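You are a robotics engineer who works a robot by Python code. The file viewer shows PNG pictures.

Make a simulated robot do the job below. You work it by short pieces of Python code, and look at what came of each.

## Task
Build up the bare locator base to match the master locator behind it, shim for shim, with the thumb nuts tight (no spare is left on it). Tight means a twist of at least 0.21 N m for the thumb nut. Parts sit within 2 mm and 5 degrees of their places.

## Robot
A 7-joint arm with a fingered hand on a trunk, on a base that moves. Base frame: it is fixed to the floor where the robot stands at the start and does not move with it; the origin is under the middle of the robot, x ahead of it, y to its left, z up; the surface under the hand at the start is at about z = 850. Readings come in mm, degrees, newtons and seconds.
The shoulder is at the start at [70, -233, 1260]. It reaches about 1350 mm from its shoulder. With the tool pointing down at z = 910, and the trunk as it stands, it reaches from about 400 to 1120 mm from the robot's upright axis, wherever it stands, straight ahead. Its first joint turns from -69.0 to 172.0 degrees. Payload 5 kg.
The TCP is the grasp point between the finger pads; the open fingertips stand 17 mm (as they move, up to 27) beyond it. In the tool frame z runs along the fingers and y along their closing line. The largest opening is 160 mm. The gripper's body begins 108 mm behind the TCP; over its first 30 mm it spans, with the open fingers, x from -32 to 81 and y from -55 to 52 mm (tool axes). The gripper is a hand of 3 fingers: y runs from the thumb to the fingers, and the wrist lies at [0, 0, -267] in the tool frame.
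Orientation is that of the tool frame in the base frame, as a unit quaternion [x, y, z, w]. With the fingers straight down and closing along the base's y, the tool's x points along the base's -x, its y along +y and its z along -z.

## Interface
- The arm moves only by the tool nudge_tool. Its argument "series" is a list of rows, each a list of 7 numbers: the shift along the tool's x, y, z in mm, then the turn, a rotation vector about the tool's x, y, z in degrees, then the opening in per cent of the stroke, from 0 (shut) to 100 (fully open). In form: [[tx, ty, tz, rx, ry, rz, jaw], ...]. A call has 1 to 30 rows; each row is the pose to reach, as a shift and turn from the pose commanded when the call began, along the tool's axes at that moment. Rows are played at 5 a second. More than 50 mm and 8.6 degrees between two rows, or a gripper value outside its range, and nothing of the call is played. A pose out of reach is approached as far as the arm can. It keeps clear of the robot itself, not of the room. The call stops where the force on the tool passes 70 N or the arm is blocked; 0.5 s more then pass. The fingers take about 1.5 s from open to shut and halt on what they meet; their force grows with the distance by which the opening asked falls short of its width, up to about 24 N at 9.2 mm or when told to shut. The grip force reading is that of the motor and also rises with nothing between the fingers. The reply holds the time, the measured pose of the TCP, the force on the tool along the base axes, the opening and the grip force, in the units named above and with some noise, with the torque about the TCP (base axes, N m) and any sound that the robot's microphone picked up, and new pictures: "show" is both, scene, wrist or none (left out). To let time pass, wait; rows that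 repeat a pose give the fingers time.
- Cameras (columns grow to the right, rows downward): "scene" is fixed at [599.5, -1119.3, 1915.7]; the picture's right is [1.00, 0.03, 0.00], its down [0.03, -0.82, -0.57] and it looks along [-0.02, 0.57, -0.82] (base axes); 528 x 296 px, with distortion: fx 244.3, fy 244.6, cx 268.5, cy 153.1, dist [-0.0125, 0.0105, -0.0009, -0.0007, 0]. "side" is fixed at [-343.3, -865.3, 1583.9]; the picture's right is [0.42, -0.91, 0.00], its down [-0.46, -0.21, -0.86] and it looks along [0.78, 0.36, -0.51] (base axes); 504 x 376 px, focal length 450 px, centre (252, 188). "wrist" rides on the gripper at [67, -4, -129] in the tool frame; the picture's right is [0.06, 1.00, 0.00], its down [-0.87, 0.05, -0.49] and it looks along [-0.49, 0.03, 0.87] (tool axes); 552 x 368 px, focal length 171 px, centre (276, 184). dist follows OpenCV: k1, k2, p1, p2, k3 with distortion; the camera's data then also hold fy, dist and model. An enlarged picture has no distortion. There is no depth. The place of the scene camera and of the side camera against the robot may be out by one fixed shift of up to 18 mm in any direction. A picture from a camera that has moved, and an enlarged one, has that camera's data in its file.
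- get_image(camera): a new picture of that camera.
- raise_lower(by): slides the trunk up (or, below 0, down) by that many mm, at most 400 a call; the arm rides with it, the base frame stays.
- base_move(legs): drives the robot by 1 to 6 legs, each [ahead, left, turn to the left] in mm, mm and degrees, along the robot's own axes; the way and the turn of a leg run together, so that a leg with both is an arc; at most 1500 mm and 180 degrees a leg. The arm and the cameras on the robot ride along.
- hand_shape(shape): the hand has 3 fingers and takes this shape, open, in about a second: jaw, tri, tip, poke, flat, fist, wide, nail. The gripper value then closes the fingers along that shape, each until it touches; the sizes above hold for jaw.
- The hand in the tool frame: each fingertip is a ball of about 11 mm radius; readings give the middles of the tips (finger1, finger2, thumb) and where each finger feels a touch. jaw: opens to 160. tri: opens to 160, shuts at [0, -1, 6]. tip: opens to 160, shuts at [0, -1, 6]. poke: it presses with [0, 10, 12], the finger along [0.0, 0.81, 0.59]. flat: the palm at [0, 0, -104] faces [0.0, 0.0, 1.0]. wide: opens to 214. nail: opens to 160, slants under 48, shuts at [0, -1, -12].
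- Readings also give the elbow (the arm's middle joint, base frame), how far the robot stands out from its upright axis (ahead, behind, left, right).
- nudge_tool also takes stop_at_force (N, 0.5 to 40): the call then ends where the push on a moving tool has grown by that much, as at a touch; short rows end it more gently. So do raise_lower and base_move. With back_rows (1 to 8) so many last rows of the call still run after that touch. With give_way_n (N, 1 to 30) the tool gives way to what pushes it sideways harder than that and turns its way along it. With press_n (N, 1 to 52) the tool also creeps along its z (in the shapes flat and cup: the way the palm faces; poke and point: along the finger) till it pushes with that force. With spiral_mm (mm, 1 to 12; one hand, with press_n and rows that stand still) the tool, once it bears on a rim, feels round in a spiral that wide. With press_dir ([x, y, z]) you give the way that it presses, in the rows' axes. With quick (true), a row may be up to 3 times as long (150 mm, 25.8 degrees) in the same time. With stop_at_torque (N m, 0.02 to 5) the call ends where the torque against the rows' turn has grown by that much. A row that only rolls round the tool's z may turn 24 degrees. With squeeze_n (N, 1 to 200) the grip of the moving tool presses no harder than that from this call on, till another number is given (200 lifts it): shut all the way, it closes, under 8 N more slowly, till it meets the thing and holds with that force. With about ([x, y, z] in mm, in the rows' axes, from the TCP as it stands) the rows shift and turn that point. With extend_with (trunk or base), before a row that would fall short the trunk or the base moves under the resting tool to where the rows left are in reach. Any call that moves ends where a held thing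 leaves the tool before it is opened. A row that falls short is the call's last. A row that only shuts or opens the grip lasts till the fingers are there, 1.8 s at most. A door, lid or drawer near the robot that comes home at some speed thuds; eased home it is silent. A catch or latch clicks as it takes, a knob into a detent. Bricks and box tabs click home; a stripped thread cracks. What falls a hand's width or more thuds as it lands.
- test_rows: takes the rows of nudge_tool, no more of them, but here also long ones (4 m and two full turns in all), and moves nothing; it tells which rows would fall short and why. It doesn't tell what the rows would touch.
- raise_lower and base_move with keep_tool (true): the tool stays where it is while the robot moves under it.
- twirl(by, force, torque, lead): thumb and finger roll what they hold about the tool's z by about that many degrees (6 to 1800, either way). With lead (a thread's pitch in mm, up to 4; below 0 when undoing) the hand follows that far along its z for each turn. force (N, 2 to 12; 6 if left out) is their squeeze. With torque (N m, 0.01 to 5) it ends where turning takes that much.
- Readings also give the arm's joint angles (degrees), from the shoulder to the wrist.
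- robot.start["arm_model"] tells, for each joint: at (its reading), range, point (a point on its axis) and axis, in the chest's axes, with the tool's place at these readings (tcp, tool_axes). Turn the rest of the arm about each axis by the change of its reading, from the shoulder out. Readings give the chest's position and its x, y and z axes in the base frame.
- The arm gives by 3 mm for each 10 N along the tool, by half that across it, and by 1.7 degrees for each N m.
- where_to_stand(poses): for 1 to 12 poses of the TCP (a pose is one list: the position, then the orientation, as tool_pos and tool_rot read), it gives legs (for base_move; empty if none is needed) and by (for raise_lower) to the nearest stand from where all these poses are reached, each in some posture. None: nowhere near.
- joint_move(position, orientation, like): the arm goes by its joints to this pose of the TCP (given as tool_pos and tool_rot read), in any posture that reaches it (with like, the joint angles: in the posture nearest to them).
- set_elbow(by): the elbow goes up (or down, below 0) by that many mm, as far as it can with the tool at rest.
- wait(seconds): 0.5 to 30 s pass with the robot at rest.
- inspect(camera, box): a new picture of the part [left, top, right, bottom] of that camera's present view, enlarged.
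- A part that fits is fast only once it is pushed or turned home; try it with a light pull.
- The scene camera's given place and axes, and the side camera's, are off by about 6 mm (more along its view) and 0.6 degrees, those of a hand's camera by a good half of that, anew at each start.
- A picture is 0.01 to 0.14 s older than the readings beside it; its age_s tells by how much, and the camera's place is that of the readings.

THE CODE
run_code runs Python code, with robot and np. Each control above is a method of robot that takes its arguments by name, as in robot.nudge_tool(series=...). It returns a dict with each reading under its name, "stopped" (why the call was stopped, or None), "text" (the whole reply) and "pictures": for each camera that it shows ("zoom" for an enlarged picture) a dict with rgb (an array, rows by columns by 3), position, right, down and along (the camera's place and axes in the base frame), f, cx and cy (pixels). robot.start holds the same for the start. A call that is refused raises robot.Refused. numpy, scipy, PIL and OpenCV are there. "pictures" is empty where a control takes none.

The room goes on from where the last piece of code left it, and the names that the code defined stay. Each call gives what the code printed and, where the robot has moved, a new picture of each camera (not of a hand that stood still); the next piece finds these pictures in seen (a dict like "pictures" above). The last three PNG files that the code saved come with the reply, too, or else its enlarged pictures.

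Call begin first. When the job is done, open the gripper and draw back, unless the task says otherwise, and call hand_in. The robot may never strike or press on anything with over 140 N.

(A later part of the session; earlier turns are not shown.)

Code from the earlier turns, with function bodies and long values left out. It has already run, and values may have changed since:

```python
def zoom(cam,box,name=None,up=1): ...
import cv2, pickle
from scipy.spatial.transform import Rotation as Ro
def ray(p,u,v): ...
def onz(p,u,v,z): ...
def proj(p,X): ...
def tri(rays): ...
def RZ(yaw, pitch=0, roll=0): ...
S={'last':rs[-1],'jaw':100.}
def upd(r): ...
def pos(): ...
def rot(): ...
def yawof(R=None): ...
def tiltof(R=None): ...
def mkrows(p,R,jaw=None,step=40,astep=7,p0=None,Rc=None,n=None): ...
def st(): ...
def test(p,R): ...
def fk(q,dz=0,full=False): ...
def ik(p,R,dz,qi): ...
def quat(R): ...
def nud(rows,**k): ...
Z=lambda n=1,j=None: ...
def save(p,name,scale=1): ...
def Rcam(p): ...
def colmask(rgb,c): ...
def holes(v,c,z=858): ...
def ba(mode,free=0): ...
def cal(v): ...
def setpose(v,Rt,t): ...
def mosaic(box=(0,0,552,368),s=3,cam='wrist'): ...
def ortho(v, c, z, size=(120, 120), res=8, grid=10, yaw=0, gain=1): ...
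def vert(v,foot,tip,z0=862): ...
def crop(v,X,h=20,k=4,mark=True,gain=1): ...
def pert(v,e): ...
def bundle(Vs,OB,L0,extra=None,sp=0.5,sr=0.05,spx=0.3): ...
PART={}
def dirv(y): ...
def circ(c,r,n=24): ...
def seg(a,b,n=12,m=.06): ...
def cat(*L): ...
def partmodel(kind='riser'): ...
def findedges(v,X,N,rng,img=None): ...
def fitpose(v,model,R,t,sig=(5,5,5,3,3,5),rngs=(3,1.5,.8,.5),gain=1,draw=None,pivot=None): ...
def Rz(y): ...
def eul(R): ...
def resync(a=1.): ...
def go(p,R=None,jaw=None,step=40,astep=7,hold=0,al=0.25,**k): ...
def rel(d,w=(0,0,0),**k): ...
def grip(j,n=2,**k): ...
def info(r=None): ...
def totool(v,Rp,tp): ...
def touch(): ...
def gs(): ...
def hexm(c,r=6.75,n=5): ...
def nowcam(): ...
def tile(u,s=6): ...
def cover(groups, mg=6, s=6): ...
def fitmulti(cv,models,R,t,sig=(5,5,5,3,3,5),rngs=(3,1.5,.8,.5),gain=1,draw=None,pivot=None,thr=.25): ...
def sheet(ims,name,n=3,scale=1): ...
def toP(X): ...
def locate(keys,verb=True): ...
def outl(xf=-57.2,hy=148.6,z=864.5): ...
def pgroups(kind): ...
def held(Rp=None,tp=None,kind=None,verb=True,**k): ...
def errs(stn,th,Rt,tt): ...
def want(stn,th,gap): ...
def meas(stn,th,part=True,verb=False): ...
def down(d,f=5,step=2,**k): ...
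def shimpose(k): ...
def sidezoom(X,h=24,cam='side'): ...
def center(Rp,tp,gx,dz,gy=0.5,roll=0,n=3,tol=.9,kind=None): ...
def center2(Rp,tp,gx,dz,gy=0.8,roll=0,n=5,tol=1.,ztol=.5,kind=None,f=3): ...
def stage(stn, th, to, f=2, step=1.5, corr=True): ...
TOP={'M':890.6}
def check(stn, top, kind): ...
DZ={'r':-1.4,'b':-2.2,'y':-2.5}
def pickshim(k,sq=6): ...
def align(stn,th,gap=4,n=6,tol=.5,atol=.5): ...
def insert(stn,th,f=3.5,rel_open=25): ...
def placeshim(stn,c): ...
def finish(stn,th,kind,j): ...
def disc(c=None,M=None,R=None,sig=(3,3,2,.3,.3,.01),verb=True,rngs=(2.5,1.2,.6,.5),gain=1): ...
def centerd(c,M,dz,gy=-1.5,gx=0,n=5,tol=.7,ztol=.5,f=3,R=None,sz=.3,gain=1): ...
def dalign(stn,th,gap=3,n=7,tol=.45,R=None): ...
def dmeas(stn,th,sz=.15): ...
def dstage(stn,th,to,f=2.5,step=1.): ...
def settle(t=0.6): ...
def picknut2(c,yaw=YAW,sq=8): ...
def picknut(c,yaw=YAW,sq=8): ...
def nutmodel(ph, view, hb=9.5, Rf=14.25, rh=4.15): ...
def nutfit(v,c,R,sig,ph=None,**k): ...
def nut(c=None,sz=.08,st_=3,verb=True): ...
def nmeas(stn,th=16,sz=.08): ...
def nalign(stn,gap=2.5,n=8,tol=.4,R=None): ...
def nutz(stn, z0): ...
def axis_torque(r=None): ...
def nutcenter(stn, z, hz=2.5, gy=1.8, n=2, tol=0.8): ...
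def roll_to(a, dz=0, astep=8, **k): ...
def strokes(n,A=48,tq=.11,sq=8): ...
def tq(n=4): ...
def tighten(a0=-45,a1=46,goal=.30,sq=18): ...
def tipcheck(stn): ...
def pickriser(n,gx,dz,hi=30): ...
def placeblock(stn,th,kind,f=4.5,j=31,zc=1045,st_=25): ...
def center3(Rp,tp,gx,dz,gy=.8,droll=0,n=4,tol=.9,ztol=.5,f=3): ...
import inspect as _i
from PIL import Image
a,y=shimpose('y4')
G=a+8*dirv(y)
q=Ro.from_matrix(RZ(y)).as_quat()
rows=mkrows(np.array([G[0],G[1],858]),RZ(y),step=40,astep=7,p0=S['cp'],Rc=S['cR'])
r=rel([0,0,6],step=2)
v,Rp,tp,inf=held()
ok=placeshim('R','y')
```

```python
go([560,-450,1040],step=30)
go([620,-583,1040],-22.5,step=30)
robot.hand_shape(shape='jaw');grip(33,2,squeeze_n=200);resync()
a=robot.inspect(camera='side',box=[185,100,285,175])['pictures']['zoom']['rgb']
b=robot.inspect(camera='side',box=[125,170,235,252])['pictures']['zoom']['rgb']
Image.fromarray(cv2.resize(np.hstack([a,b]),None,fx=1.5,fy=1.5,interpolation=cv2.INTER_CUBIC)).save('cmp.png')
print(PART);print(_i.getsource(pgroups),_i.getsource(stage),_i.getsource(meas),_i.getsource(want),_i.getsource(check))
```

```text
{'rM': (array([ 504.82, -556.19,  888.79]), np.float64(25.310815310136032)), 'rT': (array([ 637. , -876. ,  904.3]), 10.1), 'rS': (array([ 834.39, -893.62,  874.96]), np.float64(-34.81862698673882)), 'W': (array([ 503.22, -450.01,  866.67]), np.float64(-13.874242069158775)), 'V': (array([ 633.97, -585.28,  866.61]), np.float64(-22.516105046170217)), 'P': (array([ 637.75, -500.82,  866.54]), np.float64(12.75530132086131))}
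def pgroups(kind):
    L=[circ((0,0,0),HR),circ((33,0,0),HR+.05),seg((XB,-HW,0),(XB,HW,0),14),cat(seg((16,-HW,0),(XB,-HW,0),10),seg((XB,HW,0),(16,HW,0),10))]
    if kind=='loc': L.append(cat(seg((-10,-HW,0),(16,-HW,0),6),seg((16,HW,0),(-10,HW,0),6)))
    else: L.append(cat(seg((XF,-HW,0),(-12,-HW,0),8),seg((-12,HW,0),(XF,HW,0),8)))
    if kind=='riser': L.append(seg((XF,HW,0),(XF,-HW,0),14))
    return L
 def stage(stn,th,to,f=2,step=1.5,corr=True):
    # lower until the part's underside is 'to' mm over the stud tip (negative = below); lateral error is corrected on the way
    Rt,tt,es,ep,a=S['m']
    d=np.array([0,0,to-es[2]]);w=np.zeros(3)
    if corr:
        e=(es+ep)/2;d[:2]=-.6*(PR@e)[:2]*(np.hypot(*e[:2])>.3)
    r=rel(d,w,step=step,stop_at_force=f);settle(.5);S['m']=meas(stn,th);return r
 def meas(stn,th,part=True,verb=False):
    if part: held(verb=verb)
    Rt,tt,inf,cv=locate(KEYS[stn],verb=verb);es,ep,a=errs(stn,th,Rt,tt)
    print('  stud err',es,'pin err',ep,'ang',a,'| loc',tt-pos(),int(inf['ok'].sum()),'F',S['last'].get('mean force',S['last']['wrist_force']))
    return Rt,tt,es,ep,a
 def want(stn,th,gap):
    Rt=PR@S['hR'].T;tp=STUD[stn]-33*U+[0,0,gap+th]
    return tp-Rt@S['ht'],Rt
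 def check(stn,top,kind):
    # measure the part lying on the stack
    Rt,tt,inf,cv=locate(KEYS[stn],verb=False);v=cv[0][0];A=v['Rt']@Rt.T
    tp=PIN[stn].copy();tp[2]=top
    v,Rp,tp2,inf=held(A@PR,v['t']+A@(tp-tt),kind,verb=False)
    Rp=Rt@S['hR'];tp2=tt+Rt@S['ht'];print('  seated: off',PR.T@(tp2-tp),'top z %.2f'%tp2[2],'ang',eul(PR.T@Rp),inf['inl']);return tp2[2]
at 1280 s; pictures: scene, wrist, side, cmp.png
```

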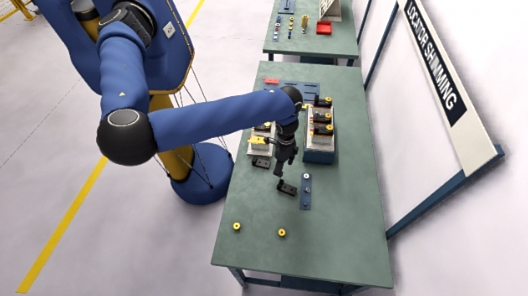

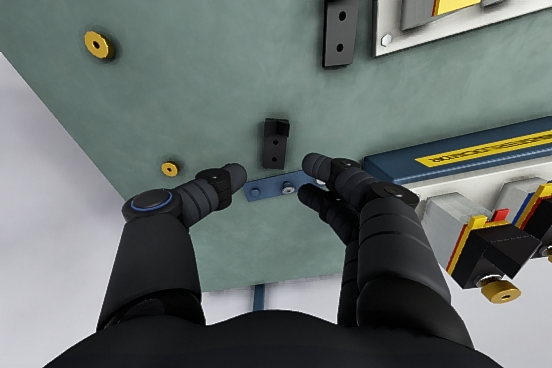

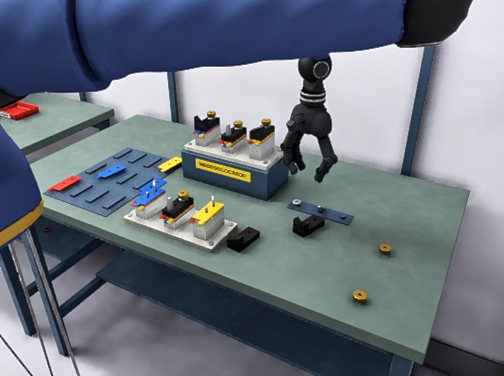

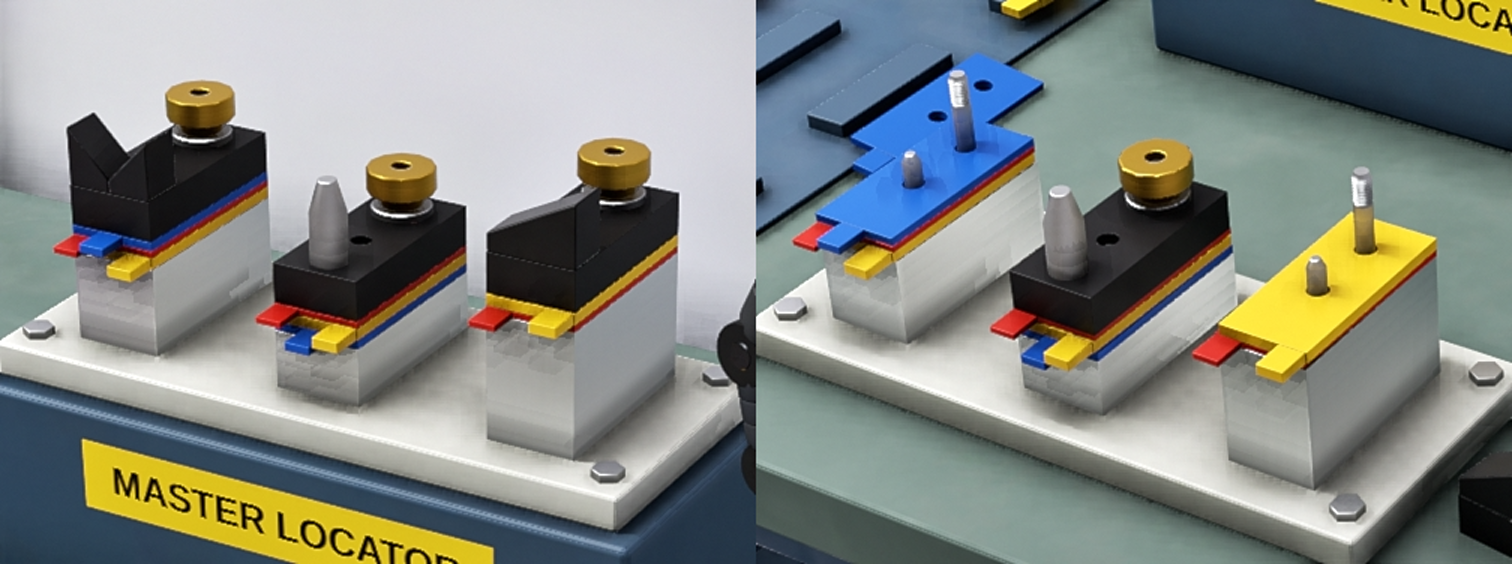

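```python
a,y=PART['V'];a=a.copy();G=a+3*dirv(y)
go([G[0],G[1],930],RZ(y,0,-.8),step=25);go([G[0],G[1],900],step=15);settle()
v,Rp,tp,inf=center2(Rz(y),a,3,24,gy=.5,roll=-.8,kind='loc',n=3,ztol=1.5)
gs();st()
```

```text
part [ 634.83 -585.79  865.45] [-22.52  -0.33  -0.41] in tool [ 2.39  1.32 34.23] [ 0.37 -0.24 -1.09] 0.91 0.103
  part [ 635.49 -585.41  865.97] [-22.49  -0.2   -0.49] in tool [ 4.43 -0.64 24.49] [-0.11 -0.33 -1.17] 0.94 0.104
  grip 33 52.9 0.0 [[15.1, 35.9, 5.7], [-15.0, 36.8, 6.1], [0.5, -37.9, 5.1]] None [0.24, 0.0, 0.23]
t 1284.8 pos [ 640.3 -586.6  890.2] yaw -22.48 tilt [0.13 0.67] F [-0.7, -0.8, 0.0] T [0.01, 0.0, 0.01] op 52.9 gf 0.0 J [97.0, 63.6, -123.6, 100.9, -62.0, -1.9, 58.7]
at 1285 s; pictures: scene, wrist, side, 2709_zoom.png, 2712_zoom.png
```

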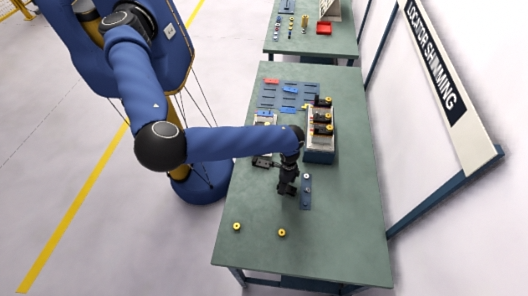

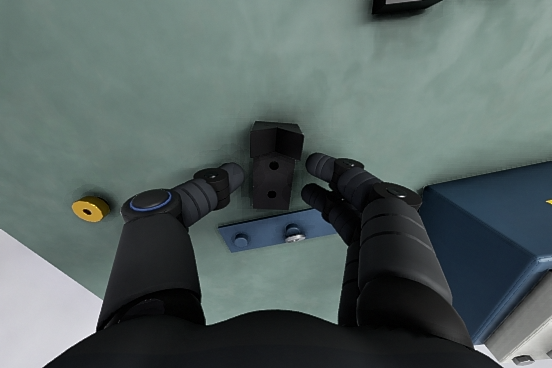

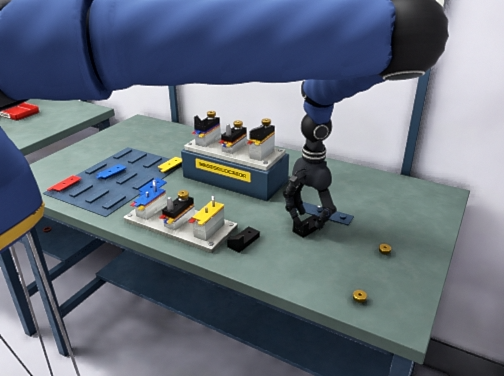

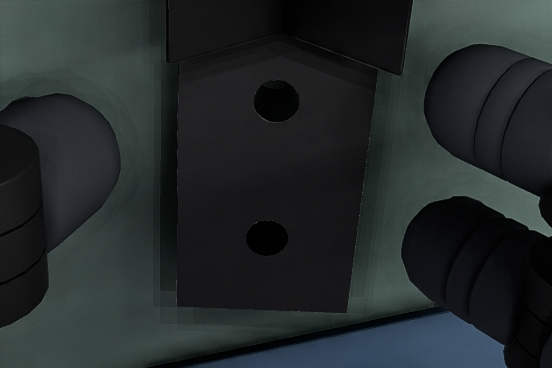

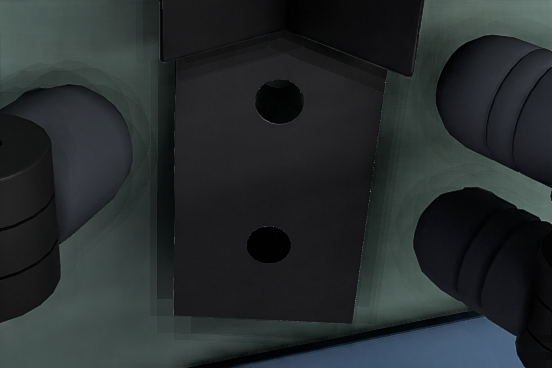

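```python
d=-1.8*dirv(y);rel([d[0],d[1],-12],step=4,stop_at_force=3)
r=down(14,f=2.5,step=1);settle(.5);gs();v,Rp,tp,inf=held()
rel([0,0,.8],step=1)
grip(27,1);grip(0,3,squeeze_n=10);gs();v,Rp,tp,inf=held()
r=rel([0,0,8],step=1.5);settle(.6);gs();v,Rp,tp,inf=held();st()
```

```text
STOPPED: stopped in row 11: the force on the tool changed by as much as was asked; the commanded pose now lies on the row's line, as far along as the tool got
  grip 33 53.0 0.0 [[15.1, 35.9, 5.7], [-15.0, 36.8, 6.1], [0.0, -38.3, 5.0]] None [-0.04, -0.09, 0.07]
  part [ 631.03 -582.15  857.22] [-21.38   4.13   0.56] in tool [ 8.56  0.43 12.24] [ 1.    4.12 -0.09] 0.32 0.108
  grip 0 35.3 10.0 [[14.2, 28.6, 7.5], [-15.5, 27.6, 5.9], [-0.6, -29.7, 4.9]] [[14.6, 19.8, 7.6], [-14.6, 20.1, 6.7], [0.0, -19.9, 4.8]] [0.24, 0.32, -0.01]
  part [ 625.47 -582.77  863.93] [-20.74   7.28   5.23] in tool [12.38  0.01  4.64] [1.53 7.19 4.44] 0.28 0.076
  grip 0 35.4 9.7 [[14.2, 28.6, 7.5], [-15.5, 27.6, 5.9], [-0.6, -29.7, 4.9]] [[14.6, 20.0, 6.7], [-14.4, 20.4, 5.7], [-0.3, -20.1, 5.2]] [0.02, 0.03, -5.46]
  part [ 624.26 -582.32  876.72] [-22.29   4.47   7.1 ] in tool [13.76 -0.41  1.09] [0.1  4.36 6.35] 0.32 0.11
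t 1295.0 pos [ 637.9 -587.1  877.6] yaw -22.48 tilt [0.16 0.79] F [0.4, 0.1, -5.7] T [-0.02, -0.03, 0.0] op 35.4 gf 9.7 J [95.6, 63.5, -123.1, 100.6, -61.3, -2.5, 58.4]
at 1295 s; pictures: scene, wrist, side, 2717_zoom.png, 2721_zoom.png, 2724_zoom.png
```

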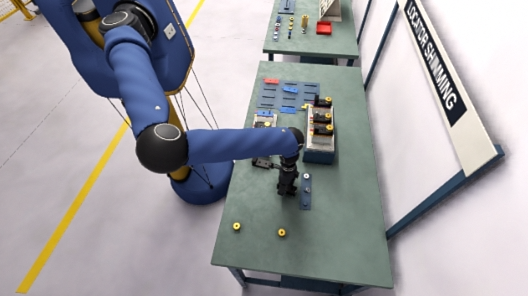

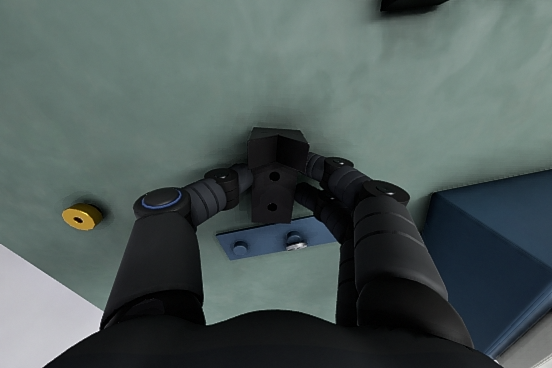

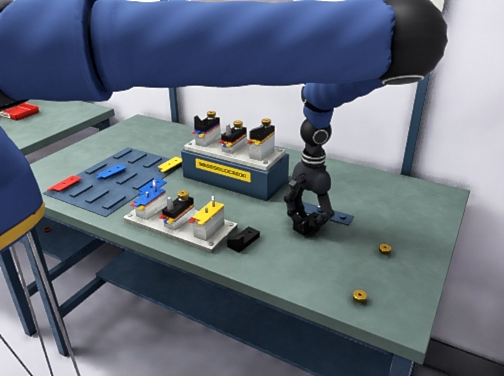

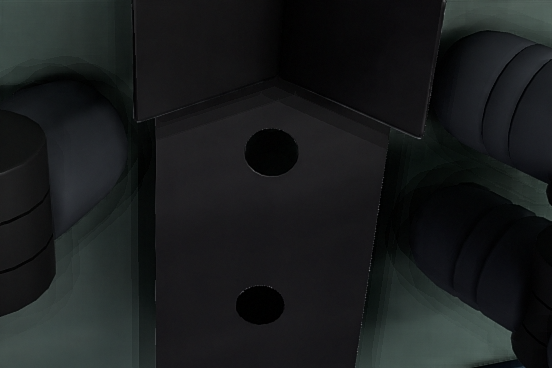

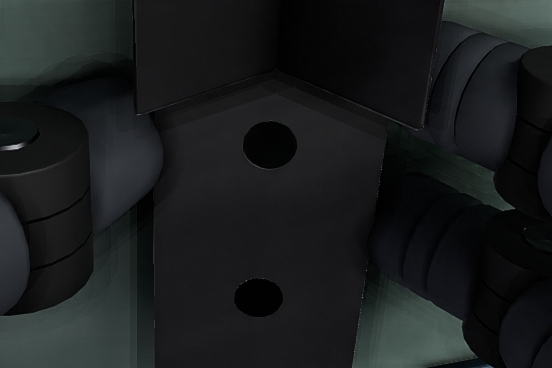

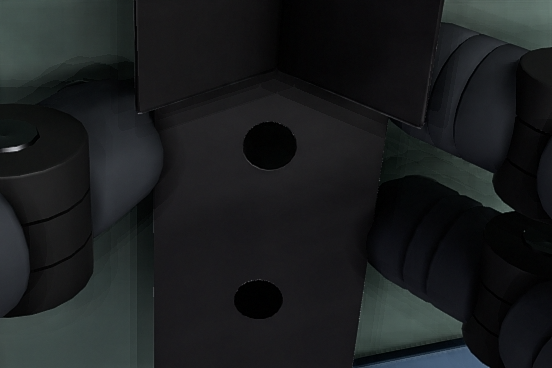

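```python
v,Rp,tp,inf=held(Rz(-22.5),np.array([635.5,-585.6,873.3]),'loc')
grip(0,2,squeeze_n=14);gs()
v,Rp,tp,inf=held()
r=rel([0,0,10],step=2.5);settle(.6);gs();v,Rp,tp,inf=held();st()
```

```text
part [ 634.42 -585.86  873.3 ] [-22.47  -0.85  -0.58] in tool [3.01 0.15 4.5 ] [-0.01 -0.96 -1.33] 0.86 0.091
  grip 0 35.2 13.4 [[14.9, 27.2, 6.8], [-15.5, 27.6, 5.9], [-0.6, -29.7, 4.9]] [[14.6, 20.4, 6.1], [-15.0, 19.8, 5.9], [-0.2, -19.7, 4.4]] [-0.16, 0.02, -5.92]
  part [ 634.41 -586.14  873.34] [-22.35  -0.13  -0.21] in tool [ 2.91 -0.11  4.4 ] [ 0.1  -0.23 -0.96] 0.85 0.104
  grip 0 34.6 14.4 [[14.9, 27.2, 6.8], [-15.5, 27.6, 5.9], [-0.6, -29.7, 4.9]] [[14.5, 19.4, 6.0], [-15.5, 19.2, 6.4], [-0.1, -20.3, 4.3]] [0.18, -0.18, -6.01]
  part [ 634.76 -584.03  883.67] [-22.35  -0.13  -0.24] in tool [ 2.99 -0.1   4.35] [ 0.09 -0.2  -1.02] 0.86 0.098
t 1297.3 pos [ 637.5 -584.8  886.7] yaw -22.48 tilt [0.16 0.79] F [0.4, 0.0, -6.2] T [-0.01, -0.03, -0.03] op 34.6 gf 14.4 J [96.3, 63.9, -122.6, 101.2, -62.4, -2.4, 58.7]
at 1297 s; pictures: scene, wrist, side, 2726_zoom.png, 2728_zoom.png, 2731_zoom.png
```

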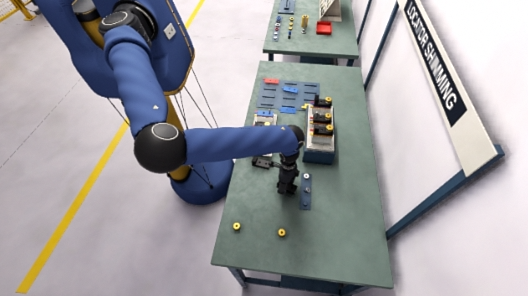

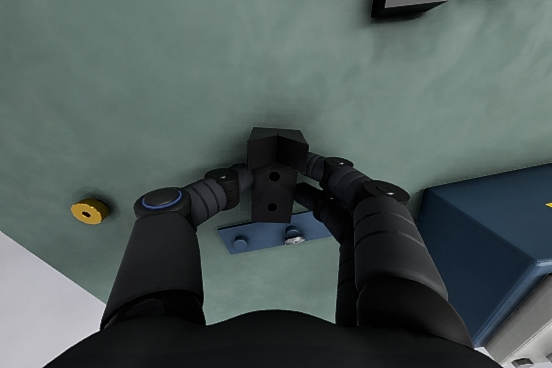

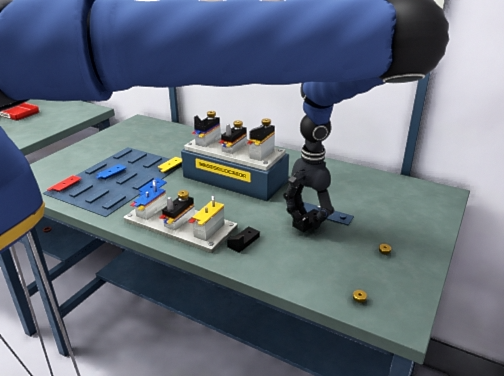

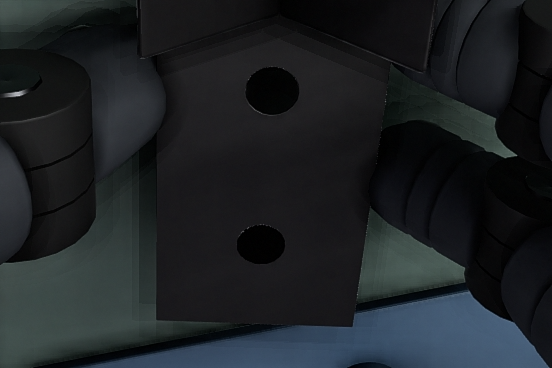

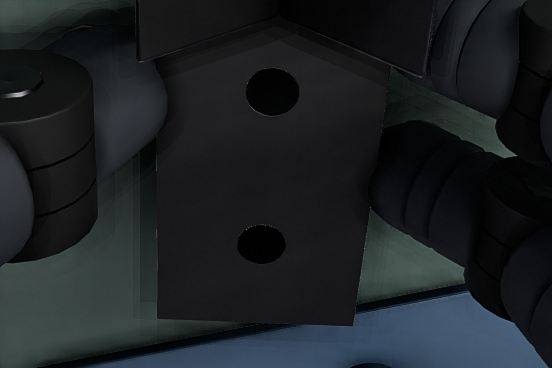

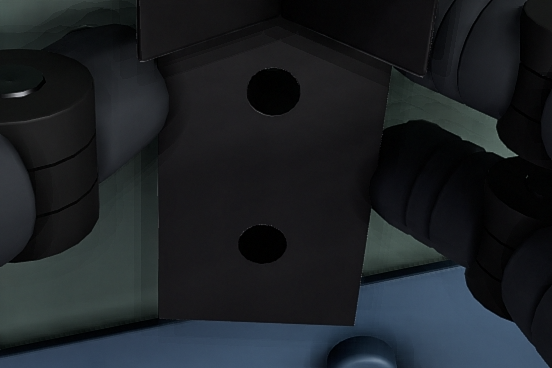

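```python
S['wt']=6.0
rel([0,0,20],step=6);p=pos();go([p[0]-20,p[1],1015],step=14);gs()
p,R=want('L',17,12);go([p[0],p[1],1015],R,step=18,astep=3);gs();v,Rp,tp,inf=held()
if inf['inl']>.6:
    p,R=want('L',17,10);go(p,R,step=8);settle()
    print(align('L',17,gap=3.5))
gs();st()
```

```text
grip 0 34.5 13.5 [[14.9, 27.2, 6.8], [-15.5, 27.6, 5.9], [-0.6, -29.7, 4.9]] [[15.9, 19.9, 6.4], [-14.8, 19.8, 5.2], [-0.2, -20.1, 4.6]] [0.5, 0.2, -5.1]
  grip 0 34.7 14.1 [[14.9, 27.2, 6.8], [-15.5, 27.6, 5.9], [-0.6, -29.7, 4.9]] [[15.7, 19.9, 6.0], [-15.0, 20.6, 5.6], [0.4, -19.9, 5.4]] [-0.3, -0.4, -5.5]
  part [ 508.74 -153.42 1008.11] [-4.78 -0.06  0.32] in tool [ 2.83 -0.07  4.92] [ 0.2  -0.48 -0.92] 0.86 0.082
  stud err [-1.06 -2.83  9.37] pin err [-1.06 -2.76 29.92] ang [-0.12 -0.08 -0.15] | loc [ 0.57 -0.3   0.55] 69 F [-0.11, 0.13, -6.05]
  stud err [0.17 0.96 3.51] pin err [ 0.17  0.74 24.09] ang [ 0.39 -0.04 -0.13] | loc [-0.71  0.4   0.35] 64 F [0.12, 0.03, -6.11]
  stud err [0.14 0.42 4.11] pin err [ 0.14  0.46 24.76] ang [-0.08  0.09  0.03] | loc [-0.78  0.17  0.99] 67 F [0.12, 0.26, -5.52]
True
  grip 0 34.7 14.1 [[14.9, 27.2, 6.8], [-15.5, 27.6, 5.9], [-0.3, -30.5, 5.1]] [[14.2, 20.3, 6.3], [-14.6, 20.2, 6.0], [-0.5, -19.6, 5.5]] [0.12, 0.26, -5.52]
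t 1310.2 pos [ 512.9 -154.2  976.6] yaw -4.92 tilt [-0.41  1.05] F [-0.2, 0.1, -6.2] T [0.01, 0.01, 0.03] op 34.7 gf 14.1 J [96.7, 30.5, -115.2, 126.7, -68.2, -8.0, 98.6]
at 1310 s; pictures: scene, wrist, side, 2749_zoom.png, 2750_zoom.png, 2751_zoom.png
```

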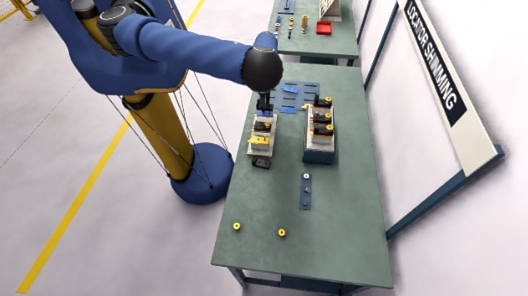

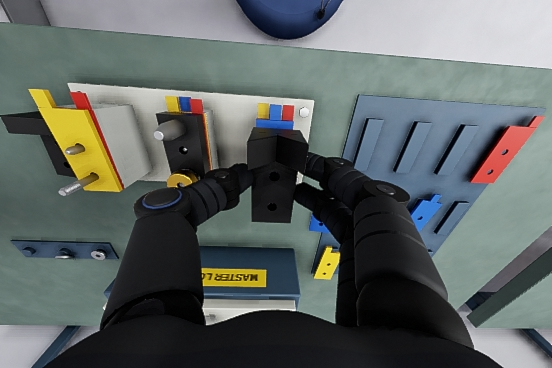

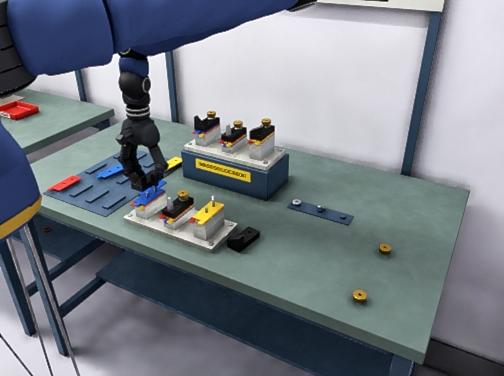

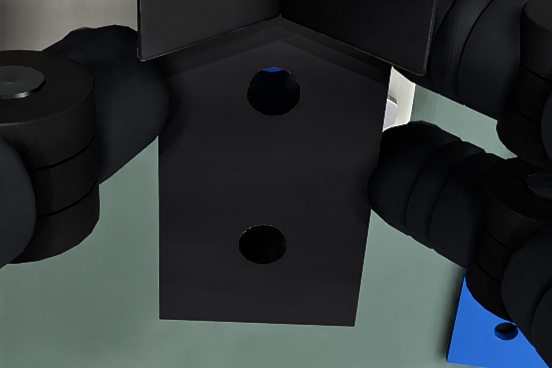

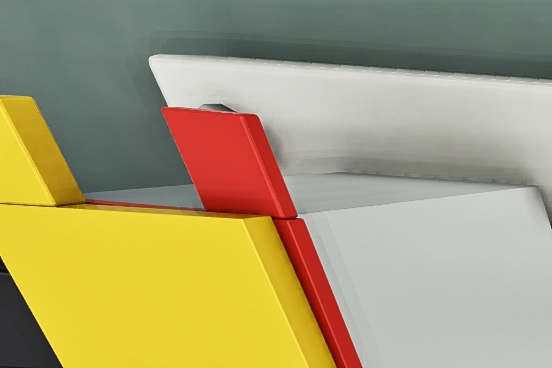

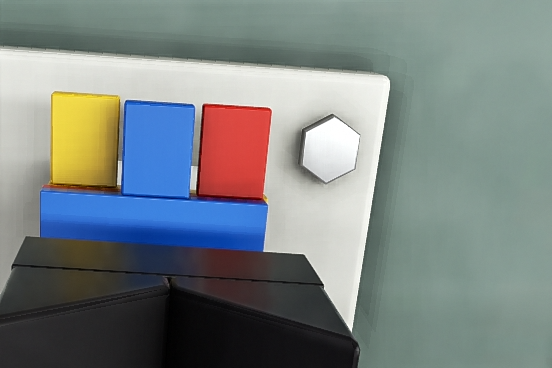

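```python
ok=insert('L',17,f=4);print(ok);st()
```

```text
stud err [ 0.41 -0.22 -8.45] pin err [ 0.41 -0.16 12.19] ang [-0.11  0.08  0.01] | loc [ 0.96 -0.18  1.07] 64 F [-0.07, 0.28, -6.14]
  stud err [ -0.05  -0.55 -14.27] pin err [-0.05 -0.47  6.28] ang [-0.14 -0.09  0.02] | loc [0.65 0.27 1.  ] 68 F [0.03, 0.35, -5.74]
  stud err [  0.1    0.47 -29.59] pin err [ 0.1   0.55 -9.14] ang [-0.14 -0.26 -0.09] | loc [-0.49 -0.65  1.54] 82 F [-0.02, 0.32, -5.73]
  stud err [  0.41  -0.6  -32.09] pin err [  0.41  -0.52 -11.64] ang [-0.15 -0.25 -0.04] | loc [-1.1  -1.37  0.79] 77 F [0.05, 0.4, -5.58]
  STOPPED: stopped in row 6: the force on the tool changed by as much as was asked; the commanded pose now lies on the row's line, as far along as the tool got
  stud err [  0.02   0.18 -35.07] pin err [  0.02   0.21 -14.51] ang [-0.05 -0.06  0.05] | loc [-0.97 -1.12  0.59] 76 F [0.38, -0.19, -4.91]
bottom 916.6282854007302 expected 916.4246328993672
  grip 0 34.6 14.5 [[14.9, 27.2, 6.8], [-15.5, 27.6, 5.9], [-0.3, -30.5, 5.1]] [[15.0, 18.6, 5.3], [-15.4, 20.6, 5.0], [0.2, -20.9, 4.5]] [0.38, -0.19, -4.91]
True
t 1320.7 pos [ 512.9 -153.   937.9] yaw -4.93 tilt [-0.42  0.94] F [-0.5, 1.0, -5.2] T [-0.01, -0.01, -0.02] op 34.6 gf 14.5 J [93.2, 30.0, -116.8, 124.5, -66.6, -11.4, 96.6]
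at 1321 s; pictures: scene, wrist, side, 2778_zoom.png, 2779_zoom.png, 2780_zoom.png
```

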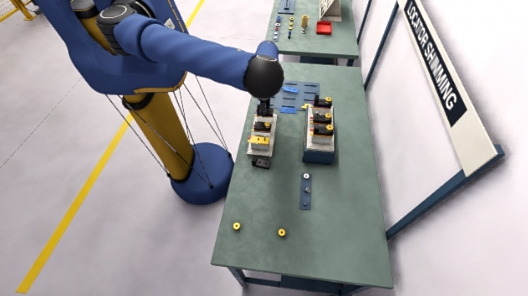

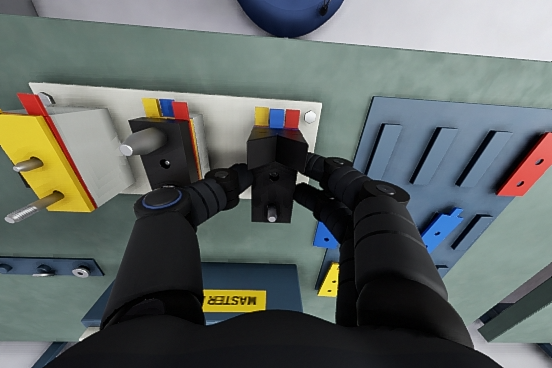

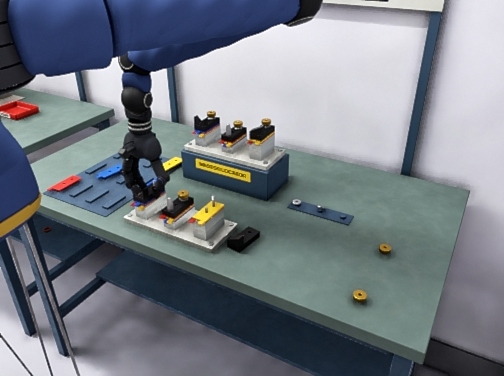

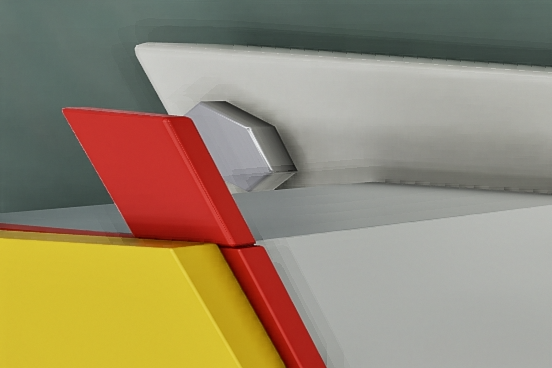

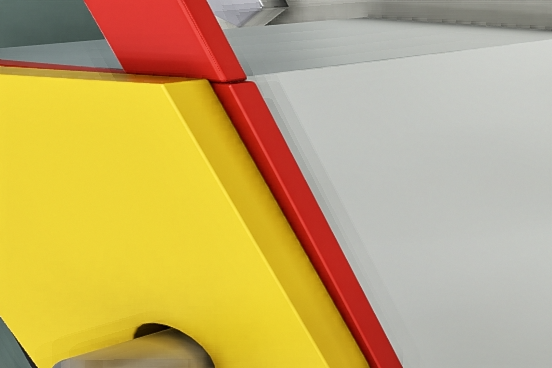

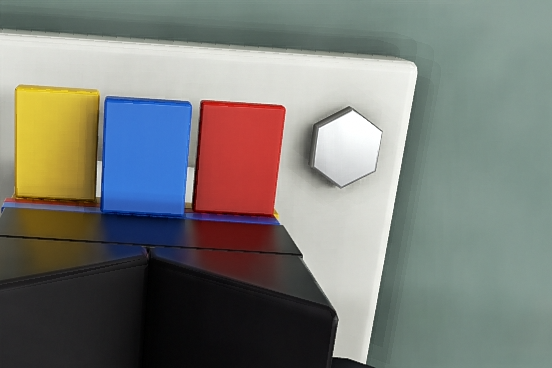

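```python
finish('L',17,'loc',33);print(TOP)
p=pos();go([p[0],p[1],1030],step=20)
a,y=PART['W'];a=a.copy();G=a+3*dirv(y)
go([G[0],G[1],1030],RZ(y,0,-.8),step=30);settle()
v,Rp,tp,inf=held(Rz(y),a,'loc');st()
m=mosaic((184,60,368,240),3);Image.fromarray(ortho(m,(505,-430),866.7,size=(130,150),res=6,gain=1.8)).save('o.png')
```

```text
grip 33 51.8 0.0 [[14.8, 36.5, 7.1], [-14.7, 37.3, 7.1], [0.2, -37.9, 5.7]] None [0.06, -0.05, -0.59]
  seated: off [-0.19 -0.05  0.84] top z 934.26 ang [-0.15 -0.3  -0.16] 0.9
rise 17.838905980968093
{'M': 919.5, 'L': np.float64(933.8440858898513), 'R': np.float64(928.2977725735295)}
  part [ 503.58 -449.83  866.01] [-13.33  -0.21  -0.28] in tool [  1.9   -0.81 164.  ] [ 0.38 -0.13 -0.88] 0.91 0.113
t 1328.8 pos [ 505.  -450.4 1029.8] yaw -13.67 tilt [0.07 0.57] F [1.1, 0.2, 0.5] T [-0.02, -0.03, 0.03] op 51.8 gf 0.2 J [106.1, 66.3, -119.0, 129.8, -74.5, -4.2, 75.3]
at 1329 s; pictures: scene, wrist, side, o.png
```

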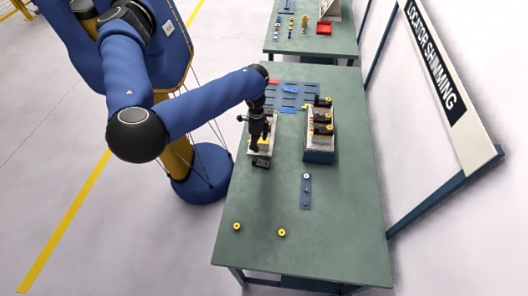

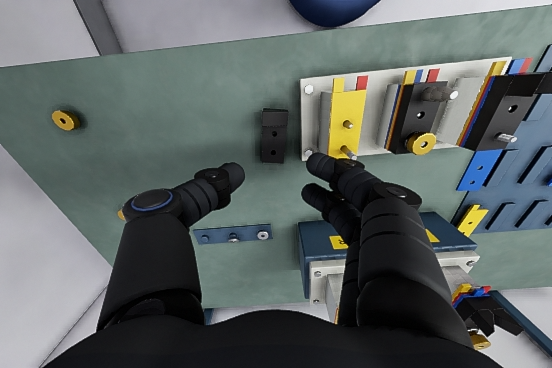

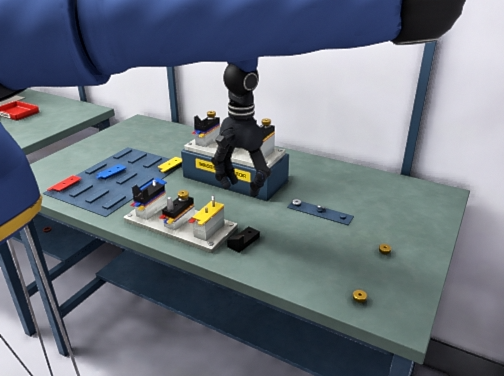

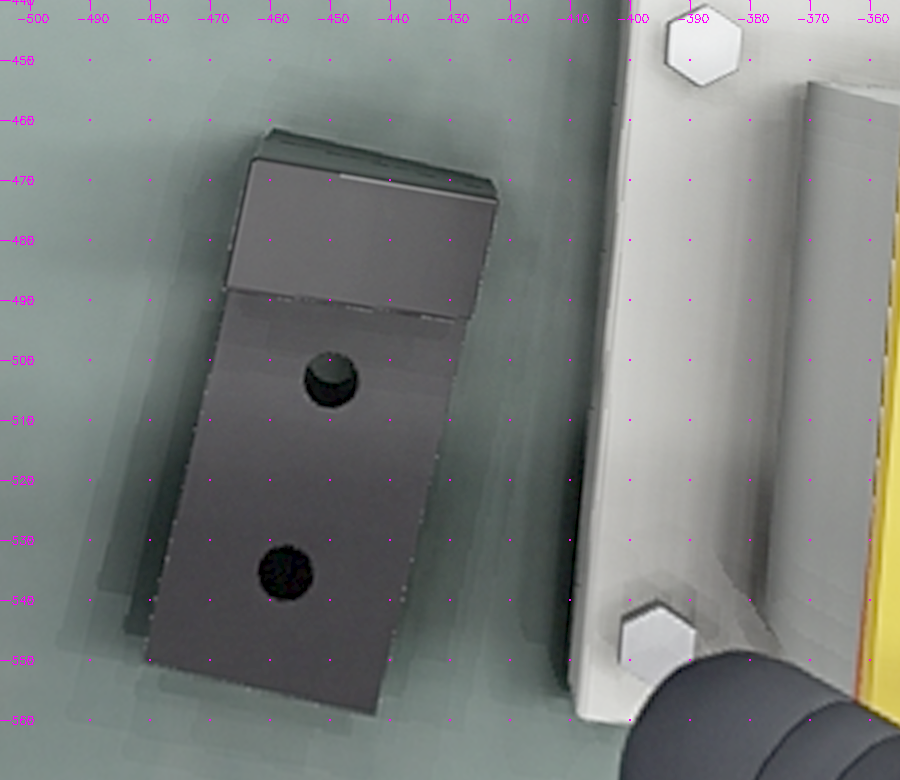

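```python
WP=(Rp.copy(),tp.copy());yw=eul(Rp)[0]
print([ (j['range']) for j in robot.start['arm_model']['joints']] if 'joints' in robot.start['arm_model'] else robot.start['arm_model'])
C=tp+8.85*dirv(yw)
for yy in (yw+90,yw-90):
    rows=mkrows(np.array([C[0],C[1],1030]),RZ(yy),step=40,astep=15,p0=S['cp'],Rc=S['cR'])
    rows+=mkrows(np.array([C[0],C[1],870]),RZ(yy),step=400,astep=150,p0=S['cp'],Rc=S['cR'])[-1:]
    print(yy,robot.test_rows(series=rows)['text'])
```

```text
{'at': [-30.9, 146.75, 39.81, 104.15, -69.03, 42.06, 57.14], 'range': [[-66.0, 170.0], [-23.0, 147.0], [-147.0, 147.0], [2.0, 144.0], [-84.0, 84.0], [-115.0, 115.0], [-172.0, 172.0]], 'point': [[65.2, -140.3, 1.4], [65.2, -228.2, 1.7], [137.1, -320.1, 123.2], [336.4, -514.4, 403.4], [660.9, -252.7, 316.2], [714.4, -287.5, 246.9], [714.8, -287.9, 191.9]], 'axis': [[0.0, -1.0, 0.004], [-0.8601, 0.002, 0.5102], [0.4267, -0.5455, 0.7214], [-0.3358, 0.6451, 0.6864], [0.619, -0.3981, 0.677], [0.5428, 0.8399, -0.0024], [0.0067, -0.0072, -1.0]], 'slides': [False, False, False, False, False, False, False], 'tcp': [716.2, -289.4, -19.8], 'tool_axes': [[-1.0, 0.0003, -0.0067], [0.0003, 1.0, -0.0072], [0.0067, -0.0072, -1.0]]}
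76.6741593494818 every row is in reach
fingertips at the last pose, as now bent (base frame): [[472.0, -459.0, 863.0], [479.0, -430.0, 863.0], [548.0, -461.0, 865.0]]
-103.3258406505182 every row is in reach
fingertips at the last pose, as now bent (base frame): [[551.0, -447.0, 863.0], [544.0, -476.0, 863.0], [475.0, -444.0, 865.0]]
at 1329 s; pictures: scene, wrist, side
```

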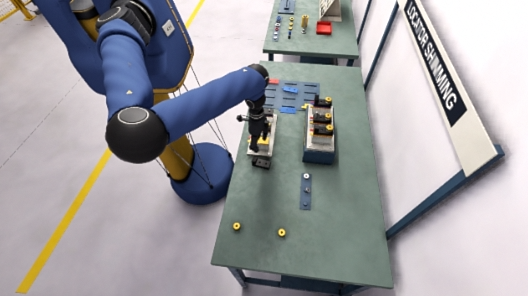

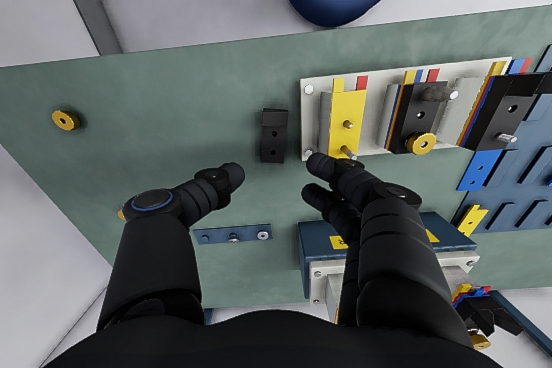

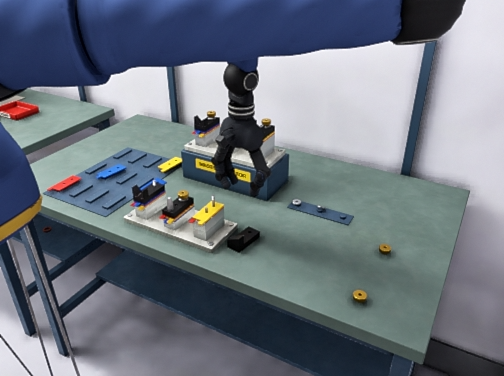

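```python
grip(66,2,squeeze_n=200)
go([C[0],C[1],1020],RZ(yw+90),astep=8);go([C[0],C[1],925],step=15,stop_at_force=5);settle();gs();st()
v,Rp,tp,inf=held(WP[0],WP[1],'loc')
Cn=tp+8.85*dirv(eul(Rp)[0]);print(Cn-v['t'],eul(Rp))
```

```text
grip 66 104.0 0.1 [[14.7, 63.0, 6.8], [-14.9, 63.1, 6.6], [-0.6, -65.7, 5.4]] None [0.02, -0.22, -0.11]
t 1337.6 pos [ 510.9 -452.3  924.3] yaw 76.60 tilt [-0.07  0.09] F [0.8, 0.1, -0.4] T [-0.01, -0.01, 0.02] op 104.0 gf 0.1 J [97.9, 62.9, -124.1, 124.0, -65.3, -11.9, -18.8]
  part [ 503.25 -449.96  865.37] [-13.42  -0.54  -1.27] in tool [-0.89  7.45 59.41] [-90.04  -0.7   -1.28] 1.0 0.077
[  1.42   0.58 -59.39] [-13.42  -0.54  -1.27]
at 1338 s; pictures: scene, wrist, side, 2803_zoom.png
```

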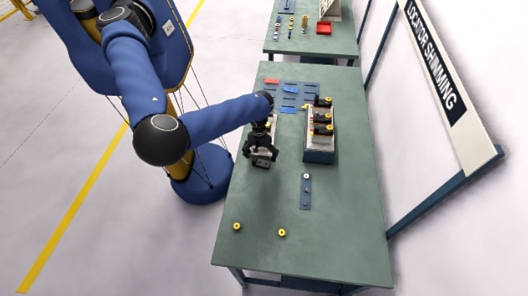

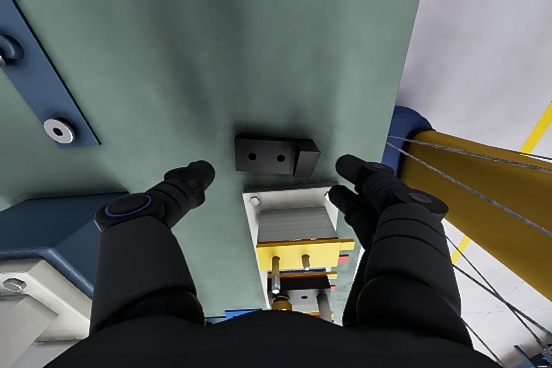

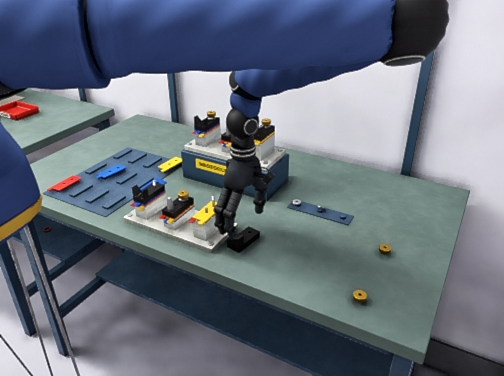

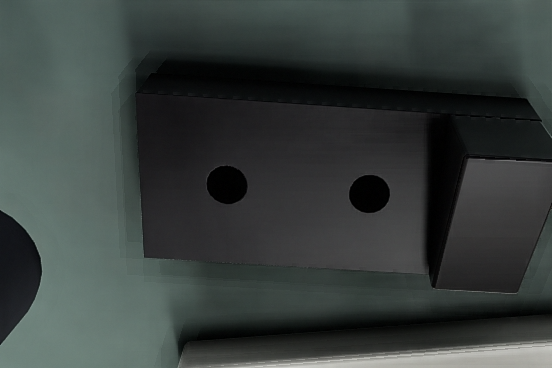

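```python
rel([.5,0,-35],step=7,stop_at_force=3);settle(.5)
v,Rp,tp,inf=held(Rp,tp,'loc');Cn=tp+8.85*dirv(eul(Rp)[0]);print(Cn-v['t'])
r=down(24,f=2.5,step=1.2);gs();st()
if abs(pos()[2]-870)>3: raise Exception('height')
rel([0,0,1],step=1);v,Rp,tp,inf=held(Rp,tp,'loc')
grip(58,1);grip(0,4,squeeze_n=12);gs();v,Rp,tp,inf=held(Rp,tp,'loc')
r=rel([0,0,6],step=1.5);settle(.6);gs();v,Rp,tp,inf=held();st()
```

```text
part [ 503.39 -449.66  865.25] [-13.48  -0.43  -0.86] in tool [-0.14  8.49 24.66] [-90.1   -0.49  -0.88] 0.98 0.085
[  0.35   0.05 -24.65]
  STOPPED: stopped in row 20: the force on the tool changed by as much as was asked; the commanded pose now lies on the row's line, as far along as the tool got
  grip 66 104.0 0.1 [[14.7, 63.0, 6.8], [-14.9, 63.1, 6.6], [-0.6, -65.7, 5.4]] [[14.7, 67.5, 18.7], None, None] [-0.3, -0.8, 1.7]
t 1344.4 pos [ 512.3 -452.2  868.9] yaw 76.60 tilt [-0.23  0.11] F [-0.3, -0.8, 1.7] T [0.04, 0.07, 0.0] op 104.0 gf 0.1 J [92.5, 62.0, -123.1, 121.0, -62.5, -14.4, -21.1]
  part [ 502.55 -449.72  865.86] [-13.37  -0.24  -0.63] in tool [-0.98  9.75  4.28] [-89.99  -0.37  -0.71] 0.98 0.086
  grip 0 84.7 12.1 [[14.8, 54.4, 6.4], [-15.0, 53.8, 6.5], [0.1, -52.9, 4.8]] [[15.4, 46.2, 6.1], [-15.6, 46.6, 5.5], [0.5, -43.4, 5.3]] [-1.13, 0.24, 0.07]
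  part [ 502.58 -449.46  866.03] [-13.45  -0.36  -0.42] in tool [-1.18  9.02  3.77] [-90.13  -0.46  -0.47] 0.94 0.085
  grip 0 84.8 12.0 [[14.8, 54.4, 6.4], [-15.0, 53.8, 6.5], [-0.1, -54.0, 5.3]] [[15.0, 45.8, 5.9], [-14.7, 45.5, 6.0], [-0.3, -45.1, 5.2]] [-0.29, 0.05, -5.86]
  part [ 504.13 -449.15  870.03] [-13.61  -0.39  -0.6 ] in tool [-1.22  8.87  4.25] [-90.16  -0.43  -0.67] 0.94 0.093
t 1349.6 pos [ 511.9 -452.4  873.8] yaw 76.60 tilt [0. 0.] F [0.2, 0.4, -6.3] T [-0.04, -0.04, -0.05] op 84.8 gf 12.0 J [92.8, 62.3, -122.9, 121.5, -63.0, -14.5, -20.8]
at 1350 s; pictures: scene, wrist, side, 2810_zoom.png, 2813_zoom.png, 2816_zoom.png
```

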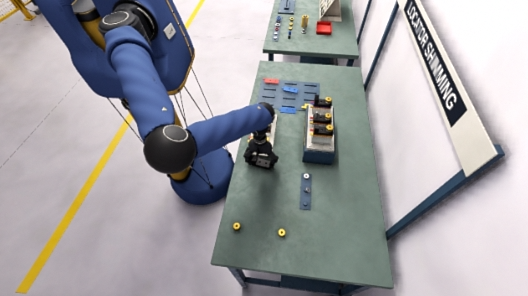

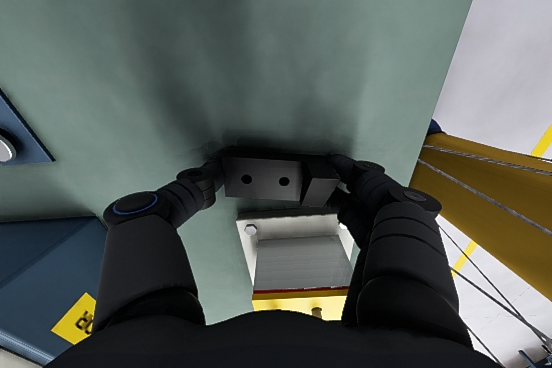

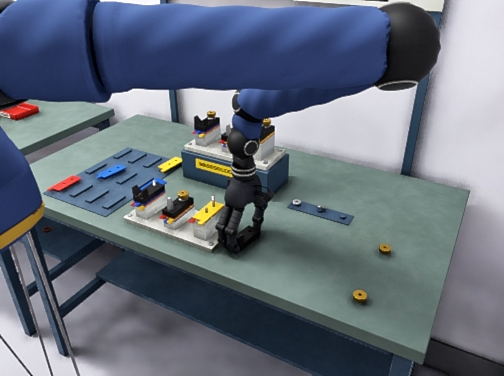

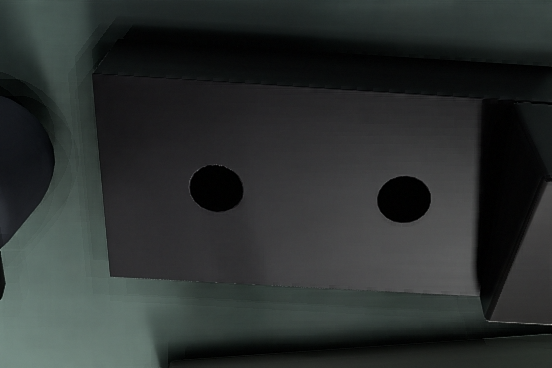

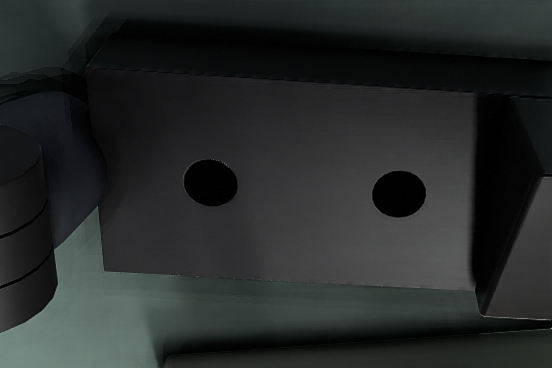

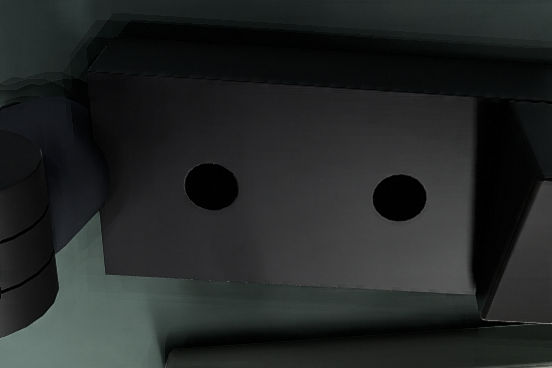

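```python
rel([0,0,5],step=2.5);rel([10,-62,0],step=8);rel([0,0,0],[0,0,9],astep=2);settle(.5)
v,Rp,tp,inf=held()
r=down(15,f=4,step=1);settle(.5);gs();v,Rp,tp,inf=held()
if abs(tp[2]-865.8)>1.5: raise Exception('not down')
grip(66,2,squeeze_n=200);gs();rel([0,0,20],step=6,stop_at_force=4);rel([0,0,50],step=15)
v,Rp,tp,inf=held(Rp,tp,'loc');WP=(Rp.copy(),tp.copy());y=eul(Rp)[0];a=tp.copy();G=a+3*dirv(y)
go([G[0],G[1]-10,1020],step=25);grip(33,2)
go([G[0],G[1],1020],RZ(y,0,-.8),astep=8);go([G[0],G[1],930],step=20);settle()
v,Rp,tp,inf=held(Rz(y),a,'loc');st()
```

```text
part [ 513.15 -512.56  876.49] [-4.46 -0.2  -0.83] in tool [-1.12  8.82  4.07] [-90.01  -0.17  -0.71] 0.91 0.093
  STOPPED: stopped in row 12: the force on the tool changed by as much as was asked; the commanded pose now lies on the row's line, as far along as the tool got
  grip 0 84.7 12.4 [[14.8, 54.4, 6.4], [-15.0, 53.8, 6.5], [-0.1, -54.0, 5.3]] [[14.9, 45.3, 6.3], [-15.2, 44.7, 6.0], [-0.1, -45.1, 5.0]] [-0.08, 0.24, -4.75]
  part [ 513.04 -513.9   866.14] [-4.63 -0.36 -0.59] in tool [-1.24  8.74  4.17] [-90.1   -0.37  -0.4 ] 0.9 0.079
  grip 66 104.8 0.0 [[15.1, 62.8, 6.1], [-15.4, 62.4, 5.5], [0.0, -65.1, 5.2]] None [0.04, 0.02, -0.39]
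  part [ 513.86 -513.45  865.51] [-4.55 -0.58 -0.88] in tool [-0.82  8.03 73.85] [-90.06  -0.47  -0.71] 0.99 0.074
  part [ 513.33 -513.5   864.24] [-4.54 -0.65 -0.19] in tool [ 3.79 -1.25 66.43] [-0.15 -0.78 -1.04] 0.8 0.073
t 1369.9 pos [ 517.3 -512.6  930.6] yaw -4.24 tilt [-0.08  0.81] F [0.5, 0.5, 0.1] T [0.0, 0.01, -0.03] op 51.7 gf 0.1 J [97.9, 70.3, -119.1, 121.6, -69.5, -8.6, 53.7]
at 1370 s; pictures: scene, wrist, side, 2825_zoom.png, 2829_zoom.png, 2835_zoom.png
```

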